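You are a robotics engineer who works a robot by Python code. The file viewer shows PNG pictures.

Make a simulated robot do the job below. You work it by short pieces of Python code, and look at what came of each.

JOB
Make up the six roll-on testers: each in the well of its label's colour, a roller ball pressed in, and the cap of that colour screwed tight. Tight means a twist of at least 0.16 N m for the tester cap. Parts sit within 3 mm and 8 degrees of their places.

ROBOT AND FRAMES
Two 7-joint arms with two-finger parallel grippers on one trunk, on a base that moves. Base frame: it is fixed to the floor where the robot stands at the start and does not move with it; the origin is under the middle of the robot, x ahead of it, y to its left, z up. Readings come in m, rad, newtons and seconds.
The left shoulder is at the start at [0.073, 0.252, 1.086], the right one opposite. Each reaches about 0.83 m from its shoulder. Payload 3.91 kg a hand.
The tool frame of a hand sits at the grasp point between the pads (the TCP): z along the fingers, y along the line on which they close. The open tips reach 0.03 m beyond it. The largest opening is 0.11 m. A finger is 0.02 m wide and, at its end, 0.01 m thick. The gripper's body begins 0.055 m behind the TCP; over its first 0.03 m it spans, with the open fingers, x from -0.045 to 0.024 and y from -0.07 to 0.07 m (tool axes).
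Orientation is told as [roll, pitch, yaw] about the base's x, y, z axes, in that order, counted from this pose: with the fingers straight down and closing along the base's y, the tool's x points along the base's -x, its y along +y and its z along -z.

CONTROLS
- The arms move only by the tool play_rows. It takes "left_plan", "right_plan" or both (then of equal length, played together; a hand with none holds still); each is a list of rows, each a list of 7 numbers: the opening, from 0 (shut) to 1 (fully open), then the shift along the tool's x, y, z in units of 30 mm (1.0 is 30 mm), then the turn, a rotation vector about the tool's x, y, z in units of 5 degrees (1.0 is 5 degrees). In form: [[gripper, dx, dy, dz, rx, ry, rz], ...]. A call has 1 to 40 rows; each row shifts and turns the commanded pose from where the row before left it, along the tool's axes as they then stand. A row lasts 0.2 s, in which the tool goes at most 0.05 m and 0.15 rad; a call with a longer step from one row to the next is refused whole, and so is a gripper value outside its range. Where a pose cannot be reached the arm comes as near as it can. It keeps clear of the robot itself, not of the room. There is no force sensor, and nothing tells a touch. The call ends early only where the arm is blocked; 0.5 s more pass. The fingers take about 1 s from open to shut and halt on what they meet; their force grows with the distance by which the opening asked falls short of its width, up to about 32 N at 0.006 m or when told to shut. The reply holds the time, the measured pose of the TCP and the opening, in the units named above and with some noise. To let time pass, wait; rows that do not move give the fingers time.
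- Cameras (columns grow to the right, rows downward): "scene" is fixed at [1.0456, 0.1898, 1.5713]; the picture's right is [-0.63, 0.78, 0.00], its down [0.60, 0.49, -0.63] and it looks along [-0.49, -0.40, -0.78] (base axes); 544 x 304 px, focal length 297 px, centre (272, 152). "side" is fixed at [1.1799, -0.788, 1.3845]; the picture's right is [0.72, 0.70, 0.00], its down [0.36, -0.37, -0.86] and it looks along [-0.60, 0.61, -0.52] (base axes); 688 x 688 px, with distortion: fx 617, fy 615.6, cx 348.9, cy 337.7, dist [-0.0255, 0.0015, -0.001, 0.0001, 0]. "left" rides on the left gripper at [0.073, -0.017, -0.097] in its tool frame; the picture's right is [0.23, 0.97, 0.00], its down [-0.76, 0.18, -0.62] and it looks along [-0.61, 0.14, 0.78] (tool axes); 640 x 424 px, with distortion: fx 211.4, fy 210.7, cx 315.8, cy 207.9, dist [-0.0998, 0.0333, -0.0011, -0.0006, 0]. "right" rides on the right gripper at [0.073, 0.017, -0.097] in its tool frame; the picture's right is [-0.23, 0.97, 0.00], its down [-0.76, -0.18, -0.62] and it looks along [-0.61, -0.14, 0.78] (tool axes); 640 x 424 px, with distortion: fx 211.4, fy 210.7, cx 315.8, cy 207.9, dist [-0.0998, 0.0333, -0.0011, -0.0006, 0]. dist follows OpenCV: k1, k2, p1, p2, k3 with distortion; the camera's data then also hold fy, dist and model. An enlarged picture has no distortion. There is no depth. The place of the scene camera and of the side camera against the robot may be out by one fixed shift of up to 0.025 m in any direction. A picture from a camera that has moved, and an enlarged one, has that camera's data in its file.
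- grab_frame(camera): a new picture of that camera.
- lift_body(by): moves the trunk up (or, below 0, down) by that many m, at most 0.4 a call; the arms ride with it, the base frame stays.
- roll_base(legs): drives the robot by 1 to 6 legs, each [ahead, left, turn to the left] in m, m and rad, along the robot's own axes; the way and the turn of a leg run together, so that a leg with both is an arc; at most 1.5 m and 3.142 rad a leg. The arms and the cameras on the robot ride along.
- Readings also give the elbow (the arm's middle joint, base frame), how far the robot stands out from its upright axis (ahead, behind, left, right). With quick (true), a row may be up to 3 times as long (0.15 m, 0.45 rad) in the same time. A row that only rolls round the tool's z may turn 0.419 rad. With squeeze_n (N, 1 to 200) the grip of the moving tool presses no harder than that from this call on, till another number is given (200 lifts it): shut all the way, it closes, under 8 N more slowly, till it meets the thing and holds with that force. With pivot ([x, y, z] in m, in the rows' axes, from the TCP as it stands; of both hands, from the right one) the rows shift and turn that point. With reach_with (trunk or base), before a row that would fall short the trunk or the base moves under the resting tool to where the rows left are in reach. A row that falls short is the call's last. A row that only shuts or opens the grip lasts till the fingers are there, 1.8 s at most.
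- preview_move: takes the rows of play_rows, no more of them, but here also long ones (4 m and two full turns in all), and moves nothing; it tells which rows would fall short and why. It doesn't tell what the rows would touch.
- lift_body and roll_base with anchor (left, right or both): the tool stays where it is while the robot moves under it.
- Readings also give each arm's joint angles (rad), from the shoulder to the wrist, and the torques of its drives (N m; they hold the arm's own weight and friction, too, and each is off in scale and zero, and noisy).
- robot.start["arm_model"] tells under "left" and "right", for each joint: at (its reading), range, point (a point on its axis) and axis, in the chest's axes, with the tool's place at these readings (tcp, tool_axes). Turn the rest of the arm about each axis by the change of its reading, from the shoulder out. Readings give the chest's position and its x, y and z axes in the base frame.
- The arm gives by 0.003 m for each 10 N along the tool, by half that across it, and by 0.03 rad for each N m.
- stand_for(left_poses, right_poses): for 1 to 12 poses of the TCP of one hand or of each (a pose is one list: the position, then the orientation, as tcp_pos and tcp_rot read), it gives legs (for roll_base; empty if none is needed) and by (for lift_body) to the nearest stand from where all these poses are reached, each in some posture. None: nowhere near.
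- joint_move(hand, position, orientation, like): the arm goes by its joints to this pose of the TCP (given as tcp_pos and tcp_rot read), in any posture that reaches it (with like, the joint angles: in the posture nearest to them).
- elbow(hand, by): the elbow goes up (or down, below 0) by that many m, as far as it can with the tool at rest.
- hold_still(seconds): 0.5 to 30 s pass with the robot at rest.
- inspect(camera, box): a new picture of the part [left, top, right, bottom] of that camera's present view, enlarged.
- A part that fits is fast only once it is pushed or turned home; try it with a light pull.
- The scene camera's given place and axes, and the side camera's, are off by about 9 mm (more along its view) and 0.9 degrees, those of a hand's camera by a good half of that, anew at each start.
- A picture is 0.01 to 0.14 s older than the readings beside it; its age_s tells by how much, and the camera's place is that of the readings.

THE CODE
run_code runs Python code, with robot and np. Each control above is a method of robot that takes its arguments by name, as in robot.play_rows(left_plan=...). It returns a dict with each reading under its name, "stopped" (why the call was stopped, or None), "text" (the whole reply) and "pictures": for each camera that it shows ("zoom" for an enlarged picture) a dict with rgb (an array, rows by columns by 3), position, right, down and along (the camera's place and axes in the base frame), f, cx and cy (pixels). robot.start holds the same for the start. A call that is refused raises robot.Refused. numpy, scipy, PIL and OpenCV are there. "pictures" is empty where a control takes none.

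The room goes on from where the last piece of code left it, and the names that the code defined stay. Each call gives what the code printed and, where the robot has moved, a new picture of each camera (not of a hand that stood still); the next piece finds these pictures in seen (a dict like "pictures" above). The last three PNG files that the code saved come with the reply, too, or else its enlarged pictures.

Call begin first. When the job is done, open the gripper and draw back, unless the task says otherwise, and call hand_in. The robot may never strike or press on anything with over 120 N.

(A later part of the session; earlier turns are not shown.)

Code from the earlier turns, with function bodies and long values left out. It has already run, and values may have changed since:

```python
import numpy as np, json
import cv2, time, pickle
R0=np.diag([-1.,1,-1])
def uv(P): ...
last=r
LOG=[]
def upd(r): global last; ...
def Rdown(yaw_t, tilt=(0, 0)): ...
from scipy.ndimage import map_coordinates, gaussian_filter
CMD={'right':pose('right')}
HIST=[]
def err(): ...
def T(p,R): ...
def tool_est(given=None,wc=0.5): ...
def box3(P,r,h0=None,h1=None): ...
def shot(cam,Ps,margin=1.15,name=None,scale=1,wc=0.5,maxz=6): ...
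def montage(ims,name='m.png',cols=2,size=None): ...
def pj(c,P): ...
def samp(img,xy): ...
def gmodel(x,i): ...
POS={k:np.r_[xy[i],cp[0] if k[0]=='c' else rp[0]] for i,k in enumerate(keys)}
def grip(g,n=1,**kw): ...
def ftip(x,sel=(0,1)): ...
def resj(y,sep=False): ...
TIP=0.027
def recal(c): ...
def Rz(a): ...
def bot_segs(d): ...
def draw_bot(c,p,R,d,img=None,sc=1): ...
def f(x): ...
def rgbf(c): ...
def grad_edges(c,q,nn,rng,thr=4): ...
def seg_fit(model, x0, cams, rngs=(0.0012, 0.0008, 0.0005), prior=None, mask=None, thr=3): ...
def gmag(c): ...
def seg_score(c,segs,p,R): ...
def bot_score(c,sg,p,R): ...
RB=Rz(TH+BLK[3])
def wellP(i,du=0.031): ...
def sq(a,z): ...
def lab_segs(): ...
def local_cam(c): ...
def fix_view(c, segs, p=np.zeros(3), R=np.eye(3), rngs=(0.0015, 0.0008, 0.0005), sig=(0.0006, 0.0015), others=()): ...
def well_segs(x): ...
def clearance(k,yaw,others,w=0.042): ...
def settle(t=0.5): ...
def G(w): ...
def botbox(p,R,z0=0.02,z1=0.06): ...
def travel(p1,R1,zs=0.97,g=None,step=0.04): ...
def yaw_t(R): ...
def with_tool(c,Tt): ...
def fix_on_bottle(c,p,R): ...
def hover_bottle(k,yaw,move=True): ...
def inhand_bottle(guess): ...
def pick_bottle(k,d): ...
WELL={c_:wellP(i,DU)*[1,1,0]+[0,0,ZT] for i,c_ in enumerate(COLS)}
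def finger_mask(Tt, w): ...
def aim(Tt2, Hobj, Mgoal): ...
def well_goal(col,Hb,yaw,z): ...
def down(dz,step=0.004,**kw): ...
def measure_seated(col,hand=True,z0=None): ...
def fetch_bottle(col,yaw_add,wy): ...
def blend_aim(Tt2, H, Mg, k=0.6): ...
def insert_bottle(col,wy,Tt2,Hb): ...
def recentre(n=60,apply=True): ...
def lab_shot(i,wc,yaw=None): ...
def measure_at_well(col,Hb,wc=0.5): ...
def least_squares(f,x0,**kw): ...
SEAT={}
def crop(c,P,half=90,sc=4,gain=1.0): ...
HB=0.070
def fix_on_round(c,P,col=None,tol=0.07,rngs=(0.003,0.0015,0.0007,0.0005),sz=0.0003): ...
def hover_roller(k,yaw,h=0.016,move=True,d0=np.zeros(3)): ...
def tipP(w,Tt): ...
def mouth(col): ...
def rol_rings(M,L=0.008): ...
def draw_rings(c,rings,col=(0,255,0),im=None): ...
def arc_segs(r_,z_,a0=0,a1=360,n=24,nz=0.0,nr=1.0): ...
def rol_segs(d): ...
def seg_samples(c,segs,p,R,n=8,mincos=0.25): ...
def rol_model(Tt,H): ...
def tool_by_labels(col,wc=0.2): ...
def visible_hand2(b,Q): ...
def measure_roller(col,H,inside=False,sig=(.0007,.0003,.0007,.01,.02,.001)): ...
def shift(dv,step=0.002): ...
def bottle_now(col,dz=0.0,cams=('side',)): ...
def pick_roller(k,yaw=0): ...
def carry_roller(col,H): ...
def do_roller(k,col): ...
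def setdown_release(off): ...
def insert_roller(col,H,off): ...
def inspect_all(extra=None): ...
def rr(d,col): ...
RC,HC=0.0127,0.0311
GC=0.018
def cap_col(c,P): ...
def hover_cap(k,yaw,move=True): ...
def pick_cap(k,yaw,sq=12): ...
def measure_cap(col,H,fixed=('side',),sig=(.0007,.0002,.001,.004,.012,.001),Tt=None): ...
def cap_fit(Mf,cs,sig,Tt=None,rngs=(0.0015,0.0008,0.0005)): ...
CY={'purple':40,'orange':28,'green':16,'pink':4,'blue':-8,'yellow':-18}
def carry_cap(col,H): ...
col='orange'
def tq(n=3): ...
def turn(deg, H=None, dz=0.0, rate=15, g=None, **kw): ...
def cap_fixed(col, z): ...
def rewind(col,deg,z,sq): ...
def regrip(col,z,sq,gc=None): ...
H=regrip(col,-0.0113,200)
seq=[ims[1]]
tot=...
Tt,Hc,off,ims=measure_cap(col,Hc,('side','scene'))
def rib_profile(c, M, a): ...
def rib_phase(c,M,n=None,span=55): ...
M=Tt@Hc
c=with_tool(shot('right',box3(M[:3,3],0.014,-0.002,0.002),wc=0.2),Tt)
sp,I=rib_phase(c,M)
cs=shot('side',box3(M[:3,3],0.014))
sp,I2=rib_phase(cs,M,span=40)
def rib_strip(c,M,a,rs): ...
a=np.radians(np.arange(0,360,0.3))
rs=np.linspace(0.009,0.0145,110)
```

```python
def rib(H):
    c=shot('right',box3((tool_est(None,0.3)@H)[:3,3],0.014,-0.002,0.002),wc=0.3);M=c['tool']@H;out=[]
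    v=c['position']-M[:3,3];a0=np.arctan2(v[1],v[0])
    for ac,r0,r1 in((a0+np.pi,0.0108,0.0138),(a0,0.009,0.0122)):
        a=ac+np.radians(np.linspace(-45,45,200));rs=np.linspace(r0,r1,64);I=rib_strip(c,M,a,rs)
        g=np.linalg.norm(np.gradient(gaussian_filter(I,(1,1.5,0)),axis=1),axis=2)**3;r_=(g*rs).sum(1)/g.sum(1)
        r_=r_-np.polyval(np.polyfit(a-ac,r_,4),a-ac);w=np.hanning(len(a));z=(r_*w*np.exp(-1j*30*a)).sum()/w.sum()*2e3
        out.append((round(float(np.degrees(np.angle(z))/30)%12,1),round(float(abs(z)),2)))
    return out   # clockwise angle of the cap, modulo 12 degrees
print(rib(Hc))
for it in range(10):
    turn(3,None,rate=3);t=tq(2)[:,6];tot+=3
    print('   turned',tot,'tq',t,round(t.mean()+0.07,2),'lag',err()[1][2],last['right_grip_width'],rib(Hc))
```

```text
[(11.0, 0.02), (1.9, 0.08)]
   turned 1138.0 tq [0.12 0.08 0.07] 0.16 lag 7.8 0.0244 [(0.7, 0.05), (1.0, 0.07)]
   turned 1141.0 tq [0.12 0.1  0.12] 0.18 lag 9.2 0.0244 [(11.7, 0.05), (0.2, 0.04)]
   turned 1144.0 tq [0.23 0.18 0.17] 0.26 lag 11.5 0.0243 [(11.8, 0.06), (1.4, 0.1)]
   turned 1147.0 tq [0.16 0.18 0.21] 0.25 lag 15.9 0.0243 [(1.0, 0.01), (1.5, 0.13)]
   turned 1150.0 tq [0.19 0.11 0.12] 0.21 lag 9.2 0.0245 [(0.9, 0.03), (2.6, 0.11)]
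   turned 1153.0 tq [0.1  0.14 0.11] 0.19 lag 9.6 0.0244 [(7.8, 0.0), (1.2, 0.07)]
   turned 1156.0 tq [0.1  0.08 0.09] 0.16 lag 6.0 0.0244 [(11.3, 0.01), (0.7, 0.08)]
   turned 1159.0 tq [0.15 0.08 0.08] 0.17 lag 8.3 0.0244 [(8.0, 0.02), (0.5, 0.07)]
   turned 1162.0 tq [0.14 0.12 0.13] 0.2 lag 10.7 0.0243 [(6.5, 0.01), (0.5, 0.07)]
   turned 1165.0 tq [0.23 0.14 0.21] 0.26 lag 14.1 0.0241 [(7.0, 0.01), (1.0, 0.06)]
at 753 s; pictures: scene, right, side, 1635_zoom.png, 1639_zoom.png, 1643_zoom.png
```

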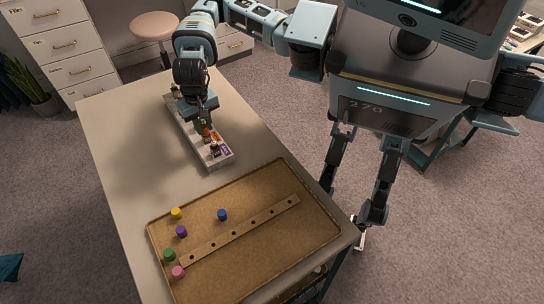

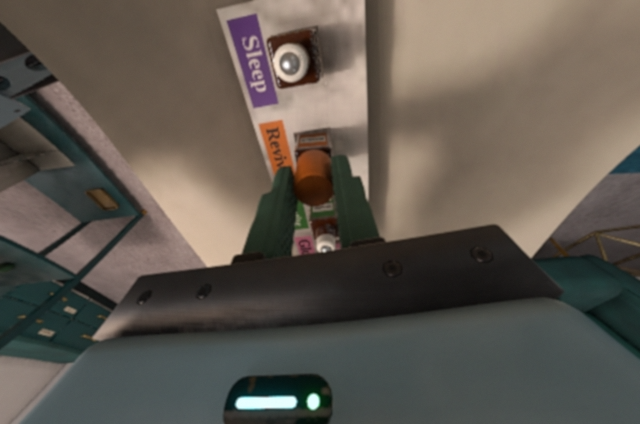

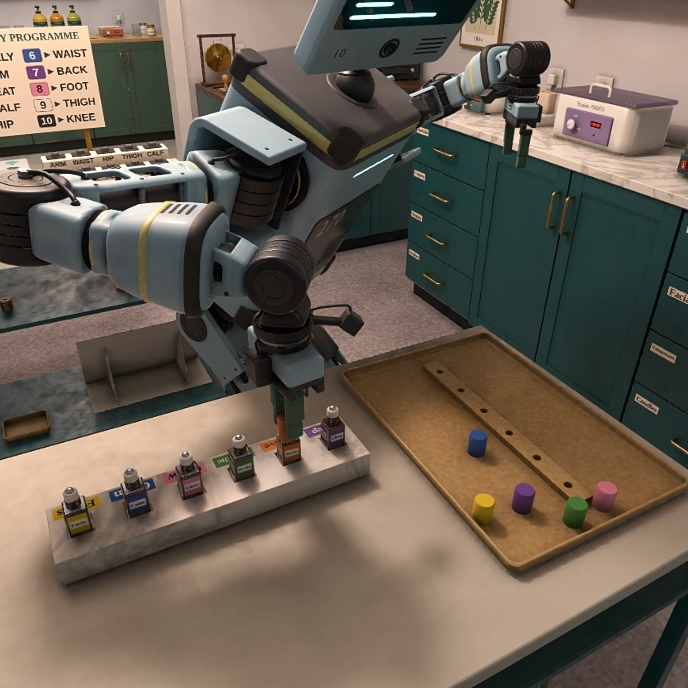

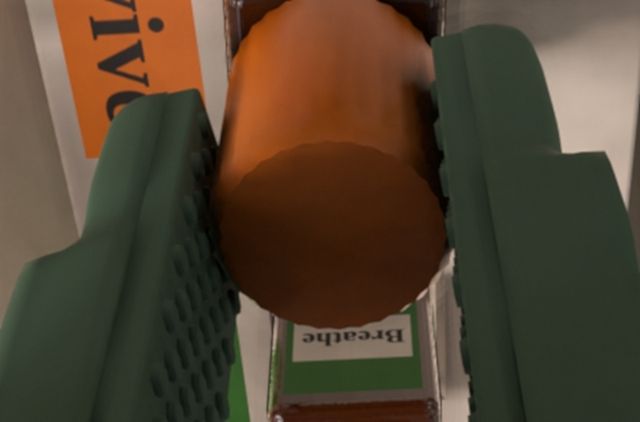

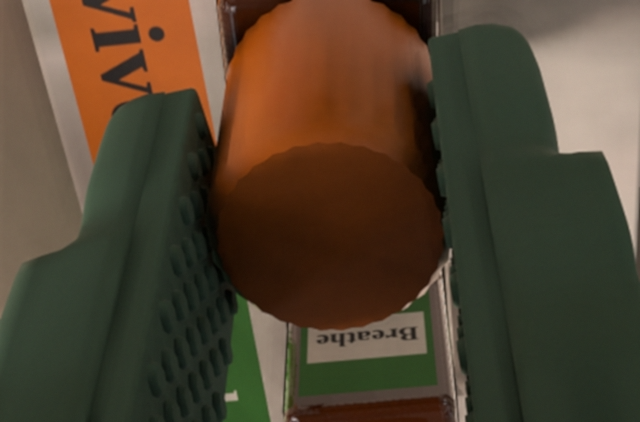

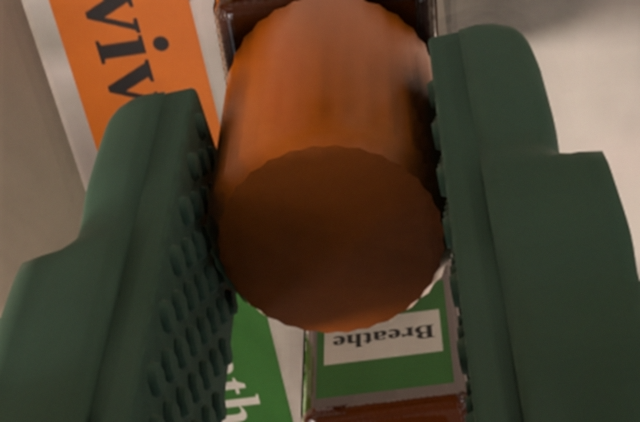

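```python
TIGHT={'orange':0.26}
def leave_cap():
    grip(G(0.040));down(-0.045,0.015)
leave_cap()
def set_cap(col,yaw):
    H,im=pick_cap('c_'+col,yaw)
    Tt,H,off,ims=carry_cap(col,H)
    assert np.hypot(*off[:2])<0.004
    shift(-RB@((off-[0,0,0.0165])*[0.7,0.7,1]),step=0.004);settle();Tt,H,off,ims=measure_cap(col,H,('side','scene'))
    for it in range(4):
        if np.hypot(*off[:2])<0.001: break
        shift(-RB@(off*[0.7,0.7,0]));settle();Tt,H,off,ims=measure_cap(col,H,('side','scene'))
    shift(-RB@((off-[0,0,0.002])*[0.5,0.5,1]),step=0.003);settle();Tt,H,off,ims=measure_cap(col,H,('side','scene'))
    assert off[2]<0.0045
    zprev=off[2];free=Tt[2,3]-CMD['right'][0][2]
    for it in range(7):
        shift(-RB@(off*[0.4,0.4,0])-[0,0,0.002],step=0.001);settle();Tt,H,off,ims=measure_cap(col,H,('side','scene'))
        if zprev-off[2]<0.0012 and Tt[2,3]-CMD['right'][0][2]-free>0.0012: break
        zprev=off[2]
    print('set on at',off*1000,'press mm',(Tt[2,3]-CMD['right'][0][2]-free)*1000)
    return Tt,H,off,[im]+ims
col='purple';Tt,Hc,off,ims=set_cap(col,-90);montage(ims,size=450)
```

```text
hover c_purple true-cmd mm [-1.48  2.02  1.32] [(41, 0.07)] [-1.   1.6  0.5] [0.6829, -0.3803, 1.0228]
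hover c_purple true-cmd mm [-1.27  1.21  0.76] [(51, 0.05)] [-0.8  0.7 -0.6] [0.6793, -0.3767, 1.0101]
  tool-goal [-0.38 -0.    0.7 ]
width 0.0251
[1.841, 1.73, -1.208, 2.292, -1.468, 1.62, -2.66] [0.481, -0.5326, 1.0985] 0.0251
purple cap bottom-mouth [-1.22  0.09 21.83] tilt [ 0.  -0.2] dH [-0.1 -0.  -0.  -0.8 -4.5  0. ] [(64, 0.01)] [(39, 0.06), (0, None), (55, 0.17)] tool-cmd [-1.1  0.1 -0.1]
purple cap bottom-mouth [ 0.29  0.28 16.61] tilt [-0.1 -0.4] dH [-0.3  0.1  0.2  0.4 -5.   0. ] [(64, 0.02)] [(38, 0.06), (0, None), (55, 0.2)] tool-cmd [-0.3  0.3 -0.2]
purple cap bottom-mouth [0.32 0.24 2.17] tilt [ 0.  -0.3] dH [ 0.1 -0.1  0.  -0.   3.   0. ] [(64, 0.02)] [(38, 0.06), (0, None), (56, 0.18)] tool-cmd [-0.1  0.4 -0.1]
purple cap bottom-mouth [0.21 0.18 0.56] tilt [ 0.1 -0.3] dH [ 0.  -0.  -0.1  0.9  1.4  0. ] [(64, 0.02)] [(38, 0.05), (0, None), (56, 0.23)] tool-cmd [-0.1  0.5  0.4]
purple cap bottom-mouth [ 0.21  0.08 -2.05] tilt [ 0.1 -0.3] dH [-0.  -0.  -0.   0.1 -1.2  0. ] [(64, 0.02)] [(38, 0.04), (0, None), (56, 0.21)] tool-cmd [-0.   0.5 -0.2]
purple cap bottom-mouth [-0.01  0.43 -2.63] tilt [-0.1 -0.4] dH [-0.1  0.   0.1  0.3 -1.5 -0. ] [(64, 0.02)] [(38, 0.04), (0, None), (55, 0.18)] tool-cmd [-0.2  0.9  1.1]
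set on at [-0.0073  0.4297 -2.6279] press mm 1.2485033516991262
at 787 s; pictures: scene, right, side, m.png
```

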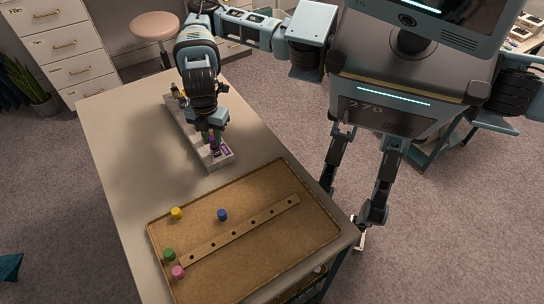

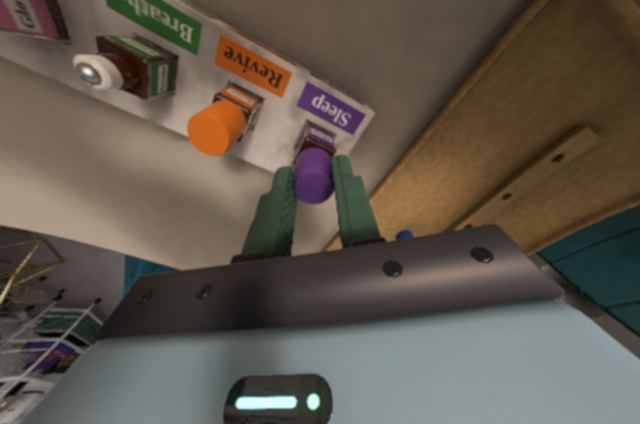

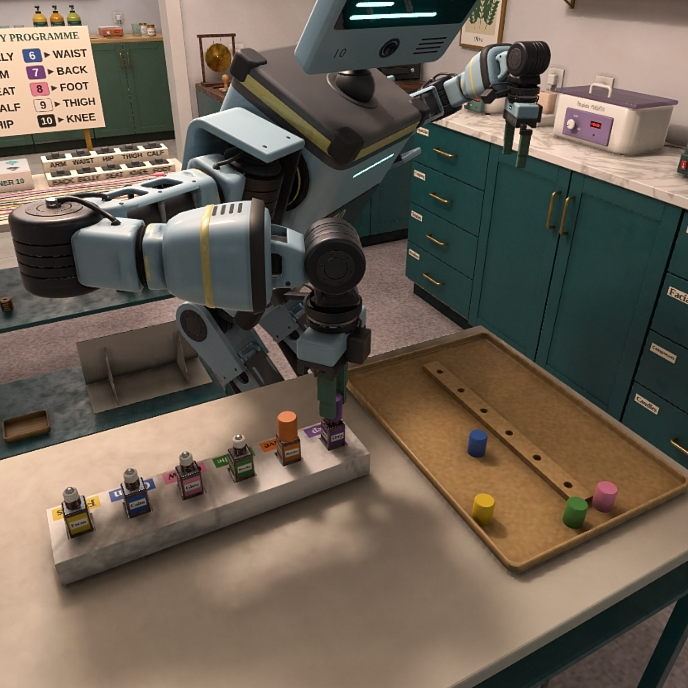

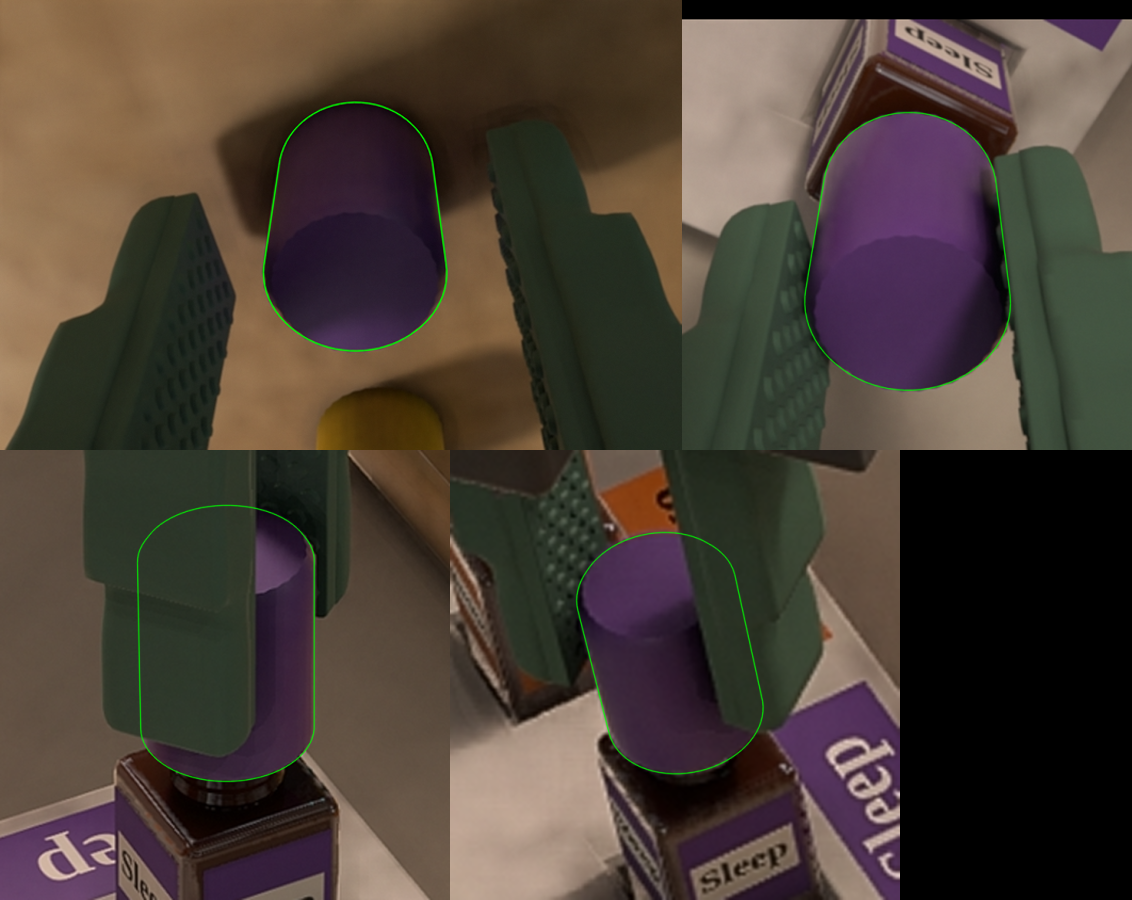

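```python
TQ0=-0.07
def screw(col,H,z):
    tot=0;sq=12;z0=z
    for stroke in range(6):
        done=0;hit=False
        while last['right_joint angles'][6]<2.45:
            room=np.degrees(2.85-last['right_joint angles'][6]);d=min(room,45 if tot<940 else 20)
            turn(d,H if stroke==0 else None,dz=0.003*d/360,rate=12);t=tq(1)[:,6].mean()-TQ0;tot+=d;done+=d
            if t>0.11: hit=True;break
        Tt,H2,off,ims=measure_cap(col,H,('side','scene'));print('  stroke',stroke,'total',round(tot),'torque',round(t,2),'z',round(off[2]*1000,2),'expected',round((z0-0.003*tot/360)*1000,2))
        if hit: break
        zexp=z-0.003*done/360
        assert off[2]<z-0.0012 or z<-0.010,'not advancing'
        z=off[2] if abs(off[2]-zexp)<0.001 else zexp
        grip(G(0.038));turn(-done,None,dz=-0.001,rate=22);settle()
        H=regrip(col,z,200);down(0.0007)
    else: raise RuntimeError('never tight')
    # final twist with a fresh full grip
    grip(G(0.038));back=max(0,min(done,yaw_t(Rdown(CY[col]-30))-yaw_t(CMD['right'][1])));turn(-back if back>1 else -1,None,dz=-0.0005,rate=22);settle();base=tq(4)[:,6].mean()
    H=regrip(col,-0.0115,200);log=[]
    for it in range(12):
        turn(3,None,rate=3);t=tq(2)[:,6].mean()-base;log.append((round(float(t),2),float(err()[1][2]),rib(H)[1][0]))
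    print('  base',round(base,3),'final (torque, lag mrad, rib angle)',log)
    Tt,H2,off,ims=measure_cap(col,H,('side','scene'));TIGHT[col]=max(l[0] for l in log)
    return ims
ims=screw(col,Hc,off[2]);montage(ims,size=450,cols=3);print(TIGHT)
```

```text
purple cap bottom-mouth [ 0.48  0.61 -5.31] tilt [-0.2 -0.2] dH [ 0.2  0.1  0.4 -4.2  5.4 -0. ] [(30, 0.01)] [(41, 0.08), (0, None), (52, 0.18)] tool-cmd [0.3 0.9 0.7]
  stroke 0 total 315 torque 0.03 z -5.31 expected -5.25
  regrip tool-goal [0.47 0.01 1.45]
width 0.0247
purple cap bottom-mouth [ 0.14  0.44 -7.79] tilt [-0.2 -0.4] dH [ 0.3  0.1  0.2 -2.5 -4.3 -0. ] [(30, 0.01)] [(40, 0.09), (0, None), (53, 0.08)] tool-cmd [-0.   0.5  1.6]
  stroke 1 total 630 torque 0.02 z -7.79 expected -7.88
  regrip tool-goal [-0.05 -0.03  1.51]
width 0.0247
purple cap bottom-mouth [  0.43   0.68 -10.46] tilt [-0.1 -0. ] dH [ 0.4  0.1 -0.1 -1.4 -0.8 -0. ] [(30, 0.01)] [(41, 0.1), (0, None), (53, 0.09)] tool-cmd [0.2 0.5 1.7]
  stroke 2 total 945 torque 0.07 z -10.46 expected -10.5
  regrip tool-goal [-0.32 -0.64  2.44]
  regrip tool-goal [0.19 0.22 0.41]
width 0.0244
purple cap bottom-mouth [  0.42   0.49 -11.5 ] tilt [-0.7  0.3] dH [ 0.1 -0.4  0.   9.6 -6.9 -0. ] [(25, 0.02)] [(41, 0.06), (44, 0.09), (54, 0.09)] tool-cmd [-0.   0.4  1.8]
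  stroke 3 total 1065 torque 0.11 z -11.5 expected -11.5
  regrip tool-goal [0.12 1.03 0.24]
  regrip tool-goal [-0.5   0.08  0.22]
width 0.0245
  base -0.048 final (torque, lag mrad, rib angle) [(0.08, 8.2, 2.9), (0.11, 6.6, 6.3), (0.15, 8.9, 8.8), (0.14, 6.3, 9.8), (0.1, 8.7, 9.0), (0.15, 8.0, 9.1), (0.15, 8.4, 10.4), (0.18, 12.7, 0.3), (0.19, 8.1, 2.7), (0.2, 10.5, 5.6), (0.2, 11.8, 6.0), (0.22, 15.2, 5.4)]
purple cap bottom-mouth [  0.43   0.41 -11.47] tilt [ 0.  -0.3] dH [-1.1 -0.1 -0.   0.7  1.3  0. ] [(64, 0.02)] [(41, 0.07), (61, 0.13), (1, 2.78)] tool-cmd [0.7 0.6 1.3]
{'orange': 0.26, 'purple': 0.22}
at 875 s; pictures: scene, right, side, m.png
```

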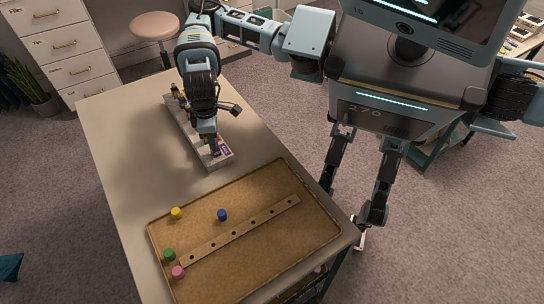

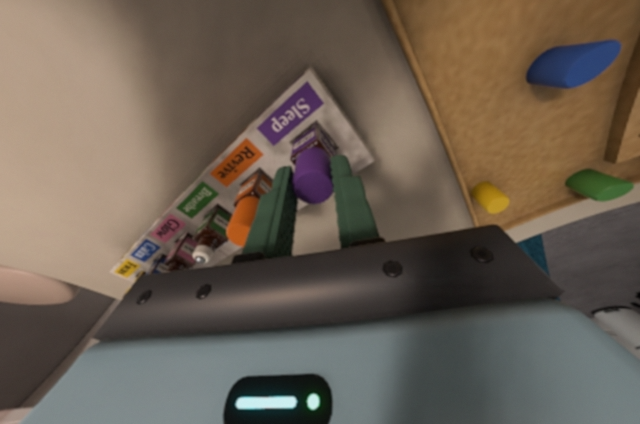

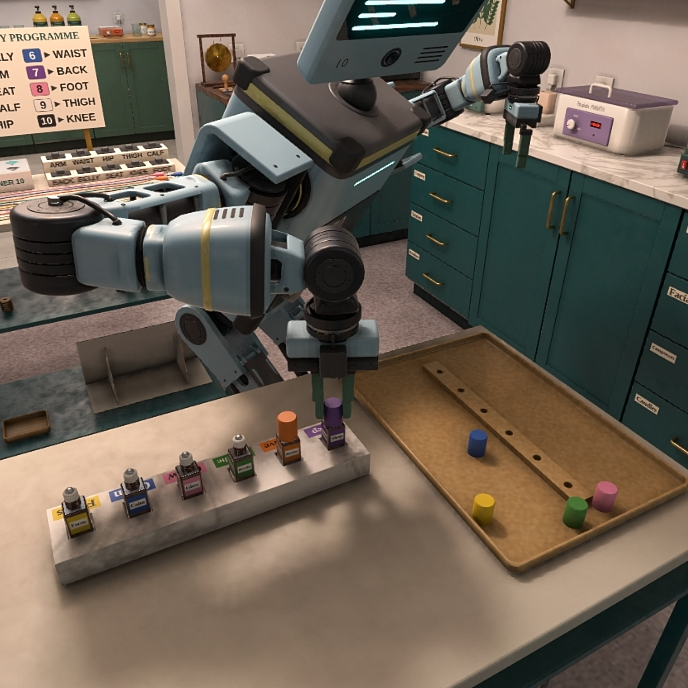

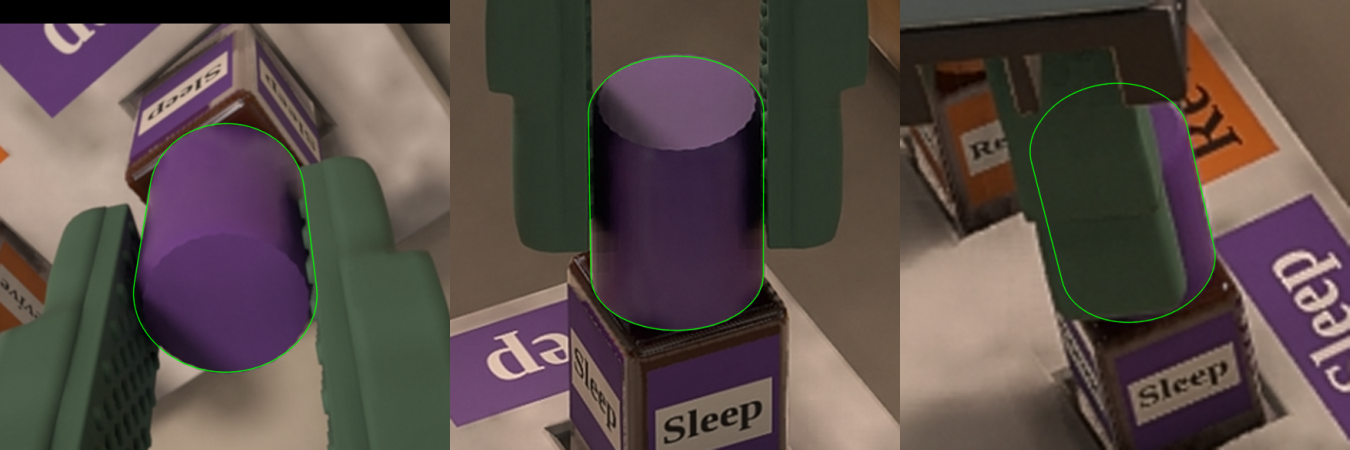

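```python
def twist(H,base,n=15,step=3):
    log=[]
    for it in range(n):
        if last['right_joint angles'][6]>2.8: break
        turn(step,None,rate=step);t=tq(2)[:,6].mean()-base;log.append((round(float(t),2),float(err()[1][2]),rib(H)[1][0]))
    print('  (torque, lag mrad, rib angle)',log);return log
Hc=T([0,0,TIP-GC],R0.copy());Tt,Hc,off,ims=measure_cap(col,Hc,('side',))
log=twist(Hc,-0.055,16)
print(last['chest position'],last['trunk travel left (down, up)'],last['right_elbow'],last['stands out'],last['robot x, y, heading'])
zs=[(l['clock'],l['chest position'][2]) for l in LOG];print([z for i,z in enumerate(zs) if i and abs(z[1]-zs[i-1][1])>0.005])
```

```text
purple cap bottom-mouth [  0.43   0.4  -11.46] tilt [ 0.  -0.3] dH [-0.6 -0.2 -0.2  1.5  1.7  0. ] [(64, 0.02)] [(41, 0.09), (61, 0.13)] tool-cmd [0.7 0.6 1.3]
  (torque, lag mrad, rib angle) [(0.2, 15.5, 8.0), (0.17, 5.9, 7.5), (0.14, 7.3, 6.4), (0.15, 9.6, 6.0), (0.17, 11.0, 6.0), (0.26, 13.3, 6.5), (0.26, 13.7, 5.8), (0.19, 16.1, 5.2), (0.19, 13.4, 4.0), (0.15, 9.8, 5.8), (0.14, 7.1, 4.3), (0.15, 12.5, 4.5), (0.18, 10.9, 3.2), (0.25, 15.2, 1.0), (0.25, 14.6, 3.8), (0.2, 13.9, 4.0)]
[0.3121, 0.0268, 1.0808] [-0.336, 0.178] [0.4844, -0.5302, 1.1046] [0.391, 0.31, 0.652, 0.654] [0.2554, 0.0106, 0.305]
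[(53.2, 1.0943), (61.0, 1.0923), (105.0, 1.0988), (108.3, 1.0918), (218.3, 1.1004), (237.2, 1.1016), (269.1, 1.0958), (568.9, 1.0996), (617.8, 1.0883), (666.5, 1.0895), (815.9, 1.0884), (830.7, 1.0812), (834.2, 1.0864), (848.9, 1.0795)]
at 899 s; pictures: scene, right, side, 1920_zoom.png, 1924_zoom.png, 1928_zoom.png
```

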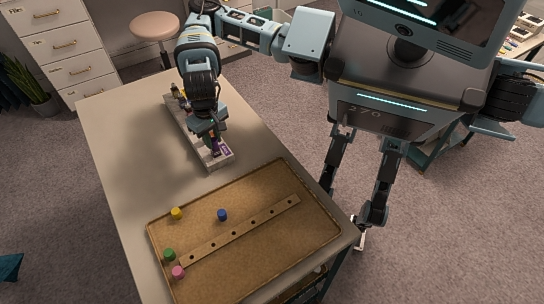

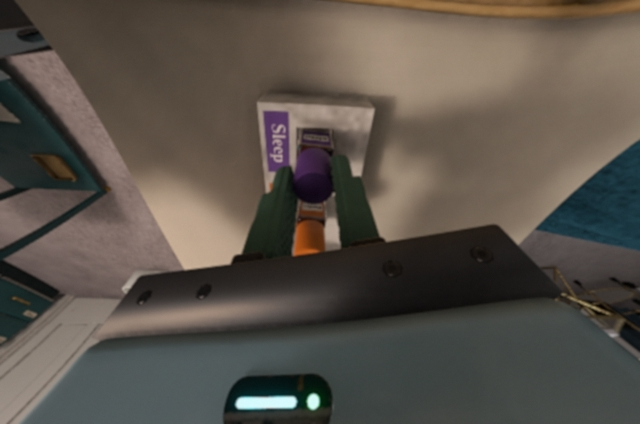

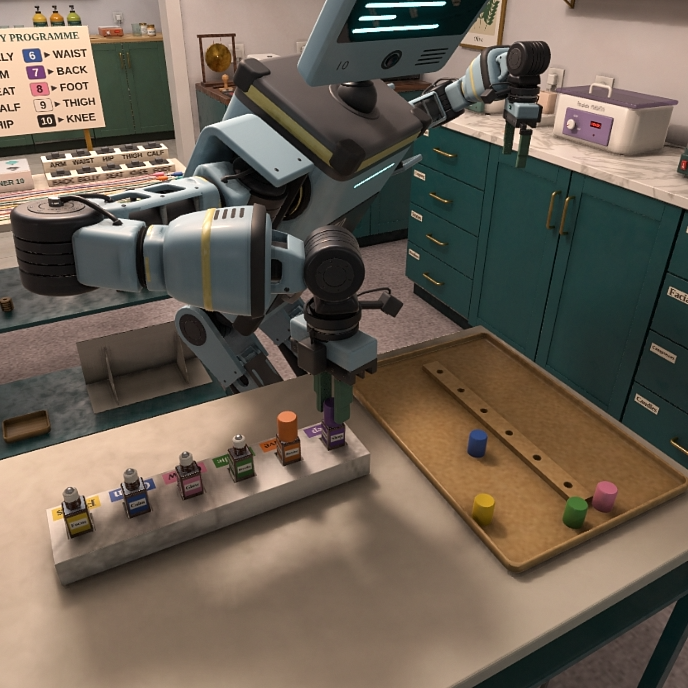

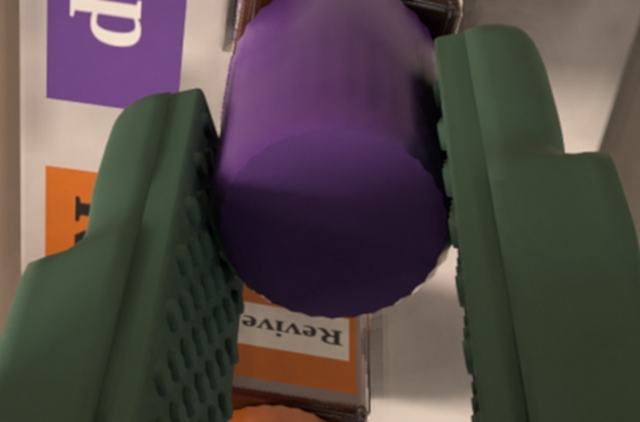

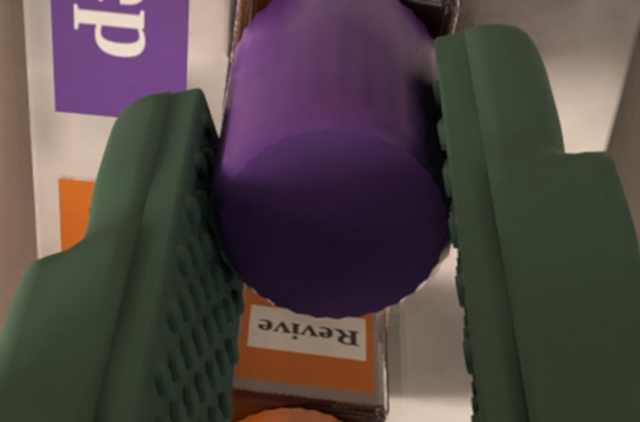

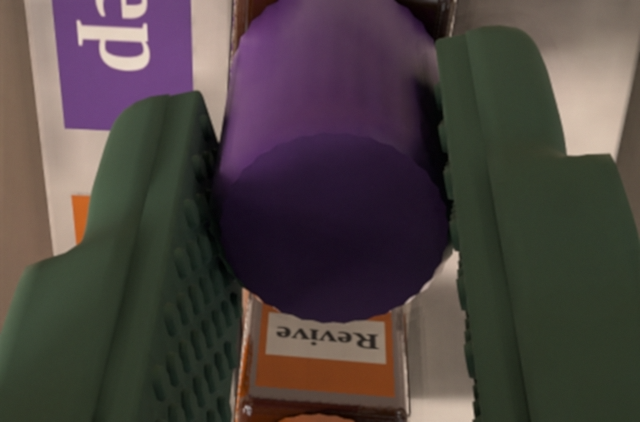

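```python
TIGHT['purple']=0.26
leave_cap();travel(np.r_[CMD['right'][0][:2],0.97],CMD['right'][1])
def raise_trunk():
    by=round(1.098-last['chest position'][2],3)
    if by>0.008:
        r=upd(robot.lift_body(by=by));CMD['right']=(CMD['right'][0]+[0,0,by],CMD['right'][1]);HIST.clear();settle();print('trunk',last['chest position'],err())
raise_trunk()
def rib(H):
    c=shot('right',box3((tool_est(None,0.3)@H)[:3,3],0.014,-0.002,0.002),wc=0.3);M=c['tool']@H;out=[]
    v=c['position']-M[:3,3];a0=np.arctan2(v[1],v[0])
    for ac,r0,r1 in((a0+np.pi,0.0108,0.0138),(a0,0.009,0.0122)):
        a=ac+np.radians(np.linspace(-45,45,200));rs=np.linspace(r0,r1,64);I=rib_strip(c,M,a,rs)
        g=np.linalg.norm(np.gradient(gaussian_filter(I,(1,1.5,0)),axis=1),axis=2)**3;r_=(g*rs).sum(1)/g.sum(1)
        r_=r_-np.polyval(np.polyfit(a-ac,r_,4),a-ac);w=np.hanning(len(a));z=(r_*w*np.exp(-1j*32*a)).sum()/w.sum()*2e3
        out.append((round(float(np.degrees(np.angle(z))/32)%11.25,1),round(float(abs(z)),2)))
    return out
col='green';c2,d,im=hover_cap('c_green',0)
cs=shot('side',box3(POS['c_green'],0.05,-0.03,0.04));montage([im,cs],size=550)
```

```text
trunk [0.308, 0.0253, 1.1052] (array([ 1.2, -0.7,  1.8]), array([ 3.2, -0.1,  2.9]))
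hover c_green true-cmd mm [-0.93  0.34  1.92] [(51, 0.08)] [ 1.  -0.8  2. ] [0.7164, -0.31, 1.0346]
at 909 s; pictures: scene, right, left, side, m.png
```

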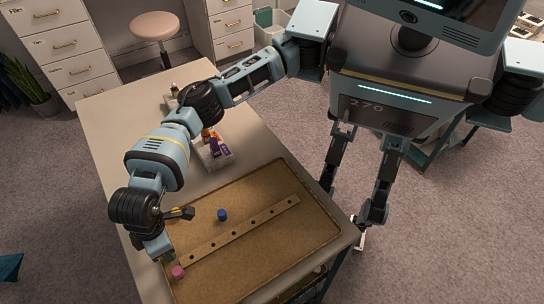

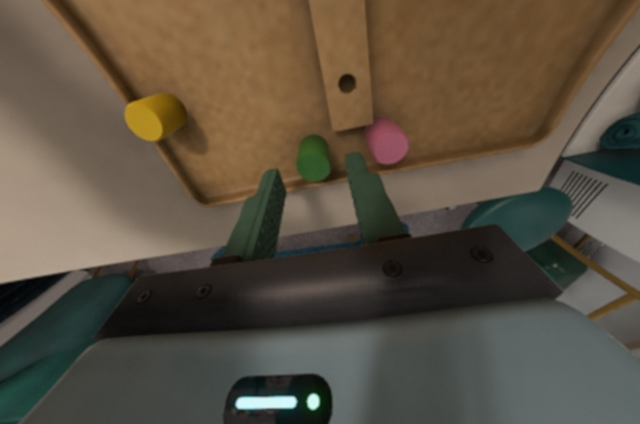

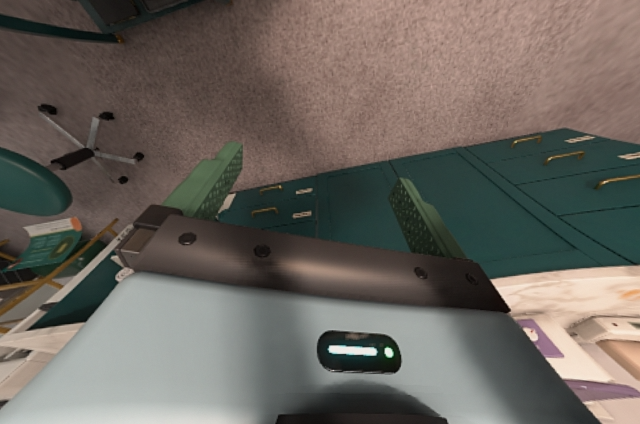

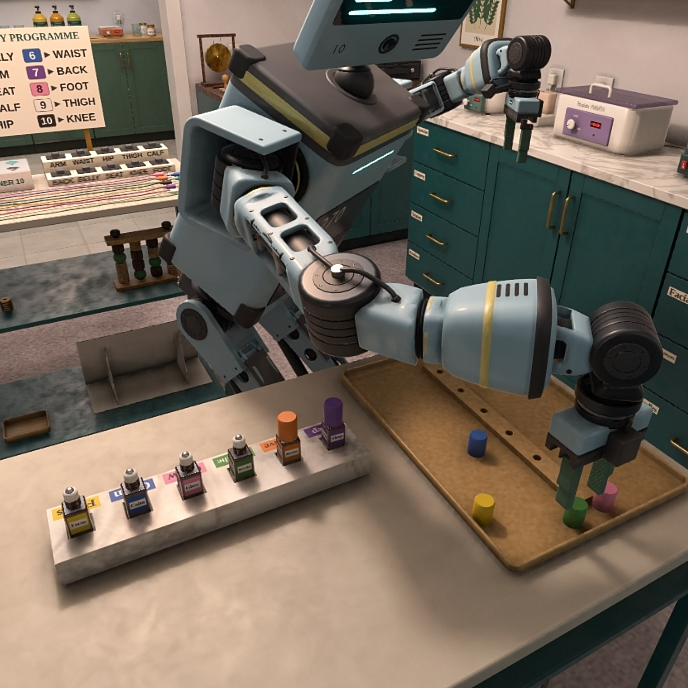

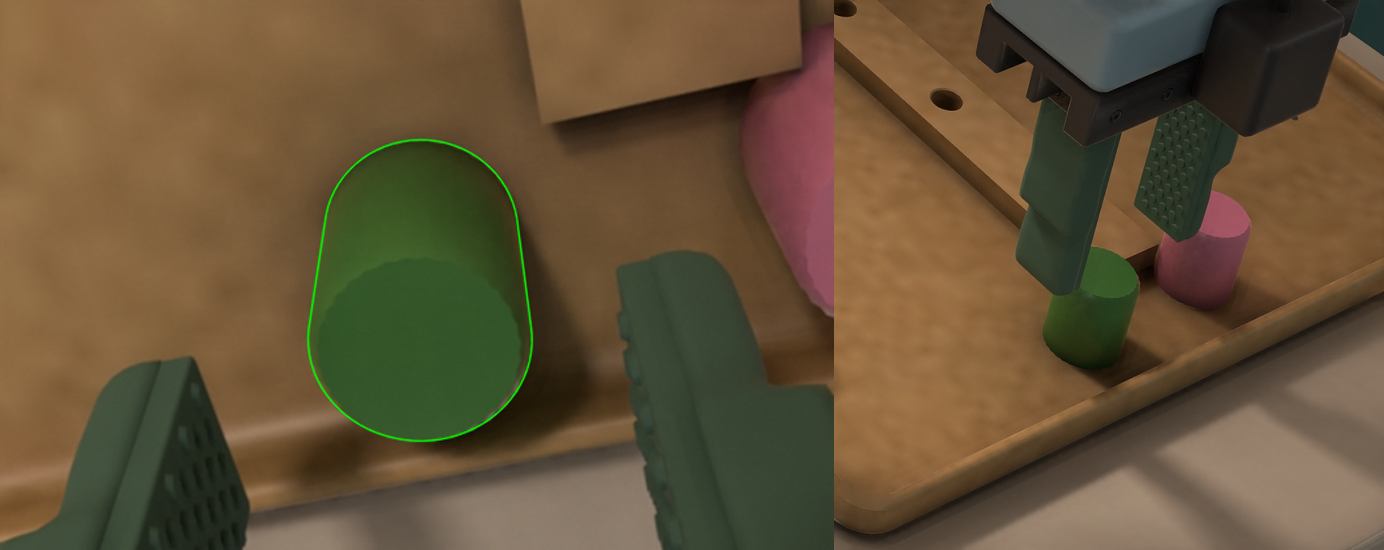

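```python
CMD['right']=(CMD['right'][0]+[0,0,0.0012],CMD['right'][1])
col='green';Tt,Hc,off,ims=set_cap(col,0);montage(ims,size=400)
```

```text
hover c_green true-cmd mm [-1.    2.84  0.4 ] [(52, 0.07)] [ 0.2  1.5 -0. ] [0.7174, -0.3089, 1.0342]
hover c_green true-cmd mm [-2.12  2.14 -0.35] [(54, 0.06)] [-0.9  0.6 -0.5] [0.7152, -0.3077, 1.0201]
  tool-goal [-1.52  0.44  0.34]
hover c_green true-cmd mm [-1.06  2.23 -0.25] [(55, 0.07)] [ 0.4  1.5 -0.8] [0.7141, -0.3065, 1.0227]
  tool-goal [0.6  0.22 0.2 ]
width 0.0246
[1.883, 2.072, -1.342, 2.175, -1.463, 1.536, -2.697] [0.3702, -0.5392, 1.1282] 0.0246
green cap bottom-mouth [ 0.95 -0.49 21.49] tilt [-0.2 -0.3] dH [-0.2 -0.1  0.3 -0.4 -3.6 -0. ] [(96, 0.04)] [(41, 0.07), (38, 0.11), (15, 0.21)] tool-cmd [ 1.1 -0.6 -0.8]
green cap bottom-mouth [-0.45  0.51 16.74] tilt [-0.2 -0.4] dH [-0.1 -0.  -0.   0.9 -0.4 -0. ] [(96, 0.03)] [(41, 0.09), (35, 0.1), (14, 0.54)] tool-cmd [ 0.4  0.1 -0.5]
green cap bottom-mouth [ 0.37 -0.11  2.66] tilt [-0.3 -0.4] dH [ 0.   0.  -0.1  0.1 -1.6 -0. ] [(96, 0.04)] [(41, 0.06), (36, 0.15), (16, 0.35)] tool-cmd [ 0.9 -0.3  0.3]
green cap bottom-mouth [ 0.4  -0.15  0.6 ] tilt [-0.2 -0.4] dH [ 0.1 -0.  -0.  -0.2  1.7 -0. ] [(96, 0.04)] [(40, 0.07), (35, 0.1), (18, 0.24)] tool-cmd [ 1.  -0.3  0.2]
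green cap bottom-mouth [ 0.33 -0.25 -1.44] tilt [-0.3 -0.4] dH [-0.1  0.1  0.1 -0.5 -1.5 -0. ] [(96, 0.03)] [(41, 0.06), (37, 0.1), (16, 0.29)] tool-cmd [ 1.2 -0.6  0.1]
green cap bottom-mouth [-0.16  0.02 -2.63] tilt [-0.3 -0.4] dH [ 0.  -0.  -0.1  0.1 -0.2 -0. ] [(96, 0.04)] [(41, 0.07), (35, 0.11), (19, 0.23)] tool-cmd [ 0.8 -0.4  0.9]
green cap bottom-mouth [-0.18  0.03 -2.66] tilt [-0.4 -0.4] dH [ 0.   0.  -0.   0.5 -0.8 -0. ] [(96, 0.04)] [(41, 0.06), (34, 0.12), (19, 0.2)] tool-cmd [ 0.7 -0.4  2.9]
set on at [-0.1779  0.032  -2.6581] press mm 2.615317796374139
at 940 s; pictures: scene, right, side, m.png
```

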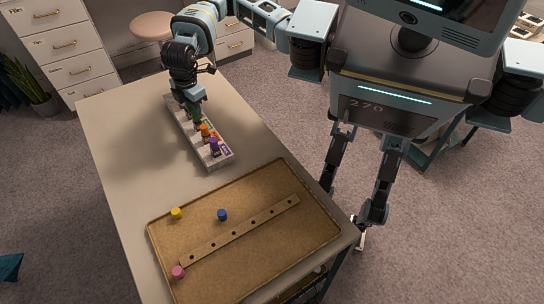

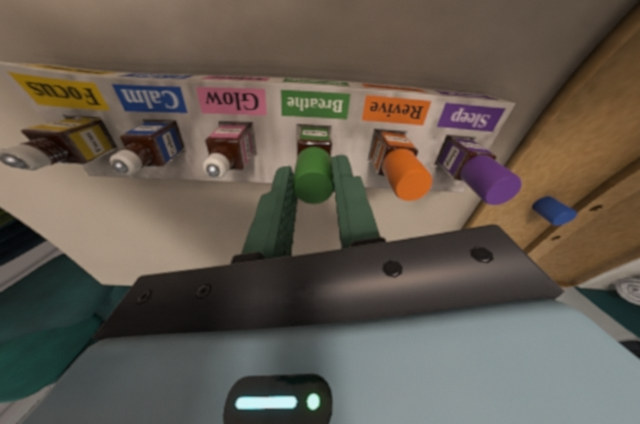

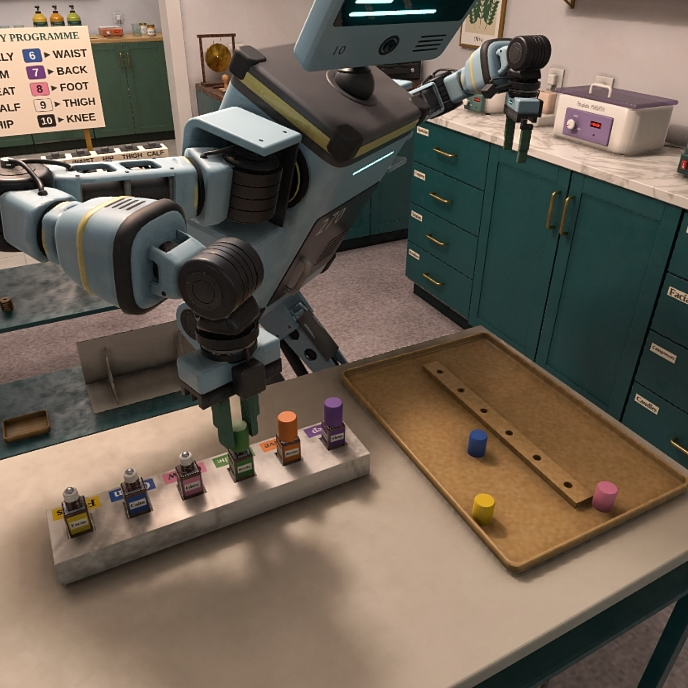

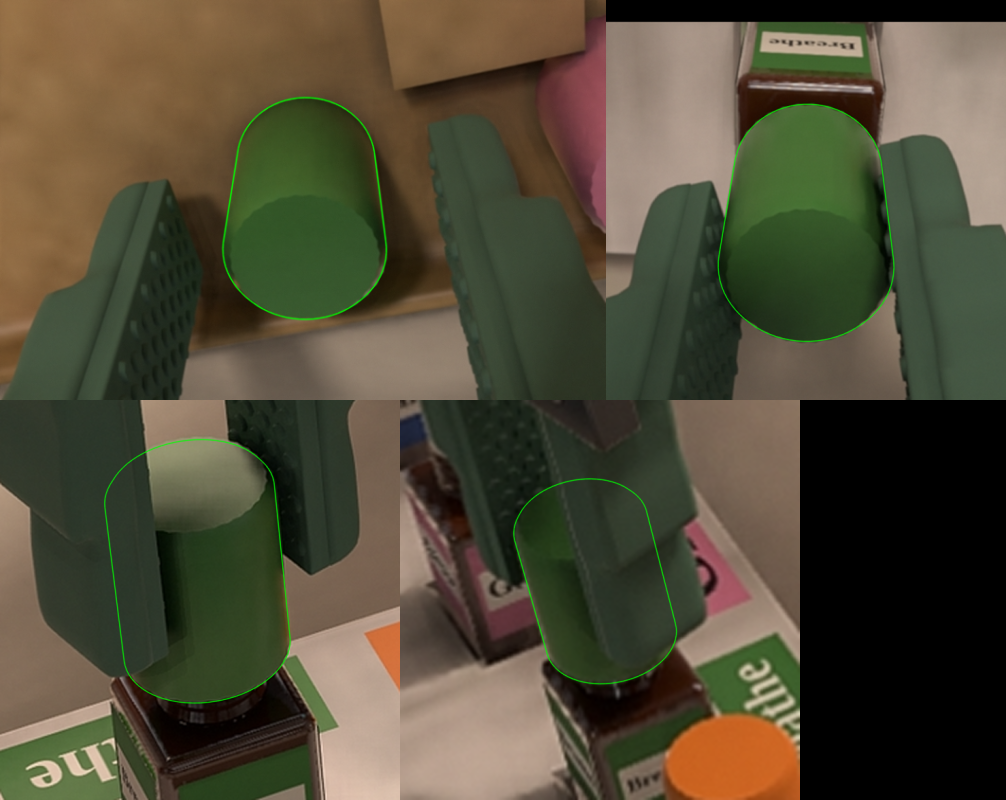

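```python
def screw(col,H,z):
    tot=0;z0=z
    for stroke in range(6):
        done=0;hit=False
        while last['right_joint angles'][6]<2.45:
            room=np.degrees(2.85-last['right_joint angles'][6]);d=min(room,45 if tot<930 else 20)
            turn(d,H if stroke==0 else None,dz=0.003*d/360,rate=12);t=tq(1)[:,6].mean()-TQ0;tot+=d;done+=d
            if t>0.11: hit=True;break
        Tt,H2,off,ims=measure_cap(col,H,('side','scene'));print('  stroke',stroke,'total',round(tot),'torque',round(t,2),'z',round(off[2]*1000,2),'expected',round((z0-0.003*tot/360)*1000,2))
        if hit: break
        zexp=z-0.003*done/360
        assert off[2]<z-0.0012 or z<-0.010,'not advancing'
        z=off[2] if abs(off[2]-zexp)<0.001 else zexp
        grip(G(0.038));turn(-done,None,dz=-0.001,rate=22);settle()
        H=regrip(col,z,200);down(0.0005)
    else: raise RuntimeError('never tight')
    assert off[2]<-0.0105,'resistance before the end'
    grip(G(0.038));back=max(1,CY[col]-3-yaw_t(CMD['right'][1]));turn(-back,None,dz=-0.0005,rate=22);settle();base=tq(5)[:,6].mean()
    H=regrip(col,-0.0115,200);print('  base',round(base,3));log=twist(H,base,24)
    Tt,H2,off,ims=measure_cap(col,H,('side','scene'));TIGHT[col]=max(l[0] for l in log)
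    return ims,H,base
down(-0.001);ims,Hc,base=screw(col,Hc,off[2]);montage(ims,size=450,cols=3);print(TIGHT)
```

```text
green cap bottom-mouth [-0.11  0.13 -5.13] tilt [-0.2 -0.3] dH [ 0.1 -0.2 -0.   2.4  4.2  0. ] [(64, 0.02)] [(36, 0.08), (17, 0.05), (51, 0.16)] tool-cmd [ 0.6 -0.3  2.1]
  stroke 0 total 315 torque 0.06 z -5.13 expected -5.28
  regrip tool-goal [ 0.17  1.75 -0.74]
  regrip tool-goal [-0.65  0.37 -0.26]
width 0.0244
green cap bottom-mouth [-0.15  0.1  -7.75] tilt [-0.2 -0.3] dH [-0.2 -0.1 -0.1 -0.6 -6.9  0. ] [(64, 0.02)] [(36, 0.06), (16, 0.07), (51, 0.2)] tool-cmd [ 0.4 -0.   0.8]
  stroke 1 total 630 torque 0.02 z -7.75 expected -7.91
  regrip tool-goal [-0.58 -0.23  0.78]
width 0.0243
green cap bottom-mouth [ -0.21   0.07 -10.35] tilt [-0.2 -0.2] dH [-0.4 -0.  -0.2  0.1 -3.5  0. ] [(64, 0.03)] [(36, 0.08), (19, 0.14), (54, 0.18)] tool-cmd [0.3 0.1 1.5]
  stroke 2 total 945 torque -0.01 z -10.35 expected -10.53
  regrip tool-goal [-0.43  0.5   1.78]
width 0.0244
green cap bottom-mouth [  0.39  -0.36 -11.48] tilt [-0.4  0.3] dH [-0.3  0.1  0.5  6.4 -4.4  0. ] [(30, 0.03)] [(36, 0.11), (15, 0.08), (47, 0.18)] tool-cmd [0.8 0.1 1.4]
  stroke 3 total 1085 torque 0.2 z -11.48 expected -11.7
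  regrip tool-goal [-1.37 -0.06  2.08]
  regrip tool-goal [0.06 0.32 1.06]
width 0.0246
  base -0.077
  (torque, lag mrad, rib angle) [(0.21, 16.9, 11.1), (0.27, 18.2, 0.0), (0.21, 17.6, 0.3), (0.19, 12.9, 10.7), (0.16, 7.3, 0.0), (0.17, 11.7, 10.5), (0.19, 12.0, 11.0), (0.26, 12.4, 10.7), (0.3, 16.7, 0.1), (0.22, 12.1, 10.9), (0.21, 12.5, 0.5), (0.18, 11.8, 10.9), (0.16, 10.2, 11.0), (0.14, 9.5, 10.5), (0.19, 8.9, 10.4), (0.2, 15.3, 11.0), (0.3, 17.6, 0.4), (0.2, 17.0, 1.3), (0.2, 13.3, 8.4), (0.16, 9.7, 0.3), (0.14, 7.1, 2.3), (0.2, 13.4, 1.7), (0.25, 15.8, 2.3), (0.29, 14.1, 2.1)]
green cap bottom-mouth [  0.32  -0.7  -11.57] tilt [-0.3  0.4] dH [ 0.6 -0.1  0.4  2.2 -8.8 -0. ] [(32, 0.02)] [(41, 0.08), (29, 0.09), (40, 0.12)] tool-cmd [-0.2  0.2  1.6]
{'orange': 0.26, 'purple': 0.26, 'green': 0.3}
at 1050 s; pictures: scene, right, side, m.png
```

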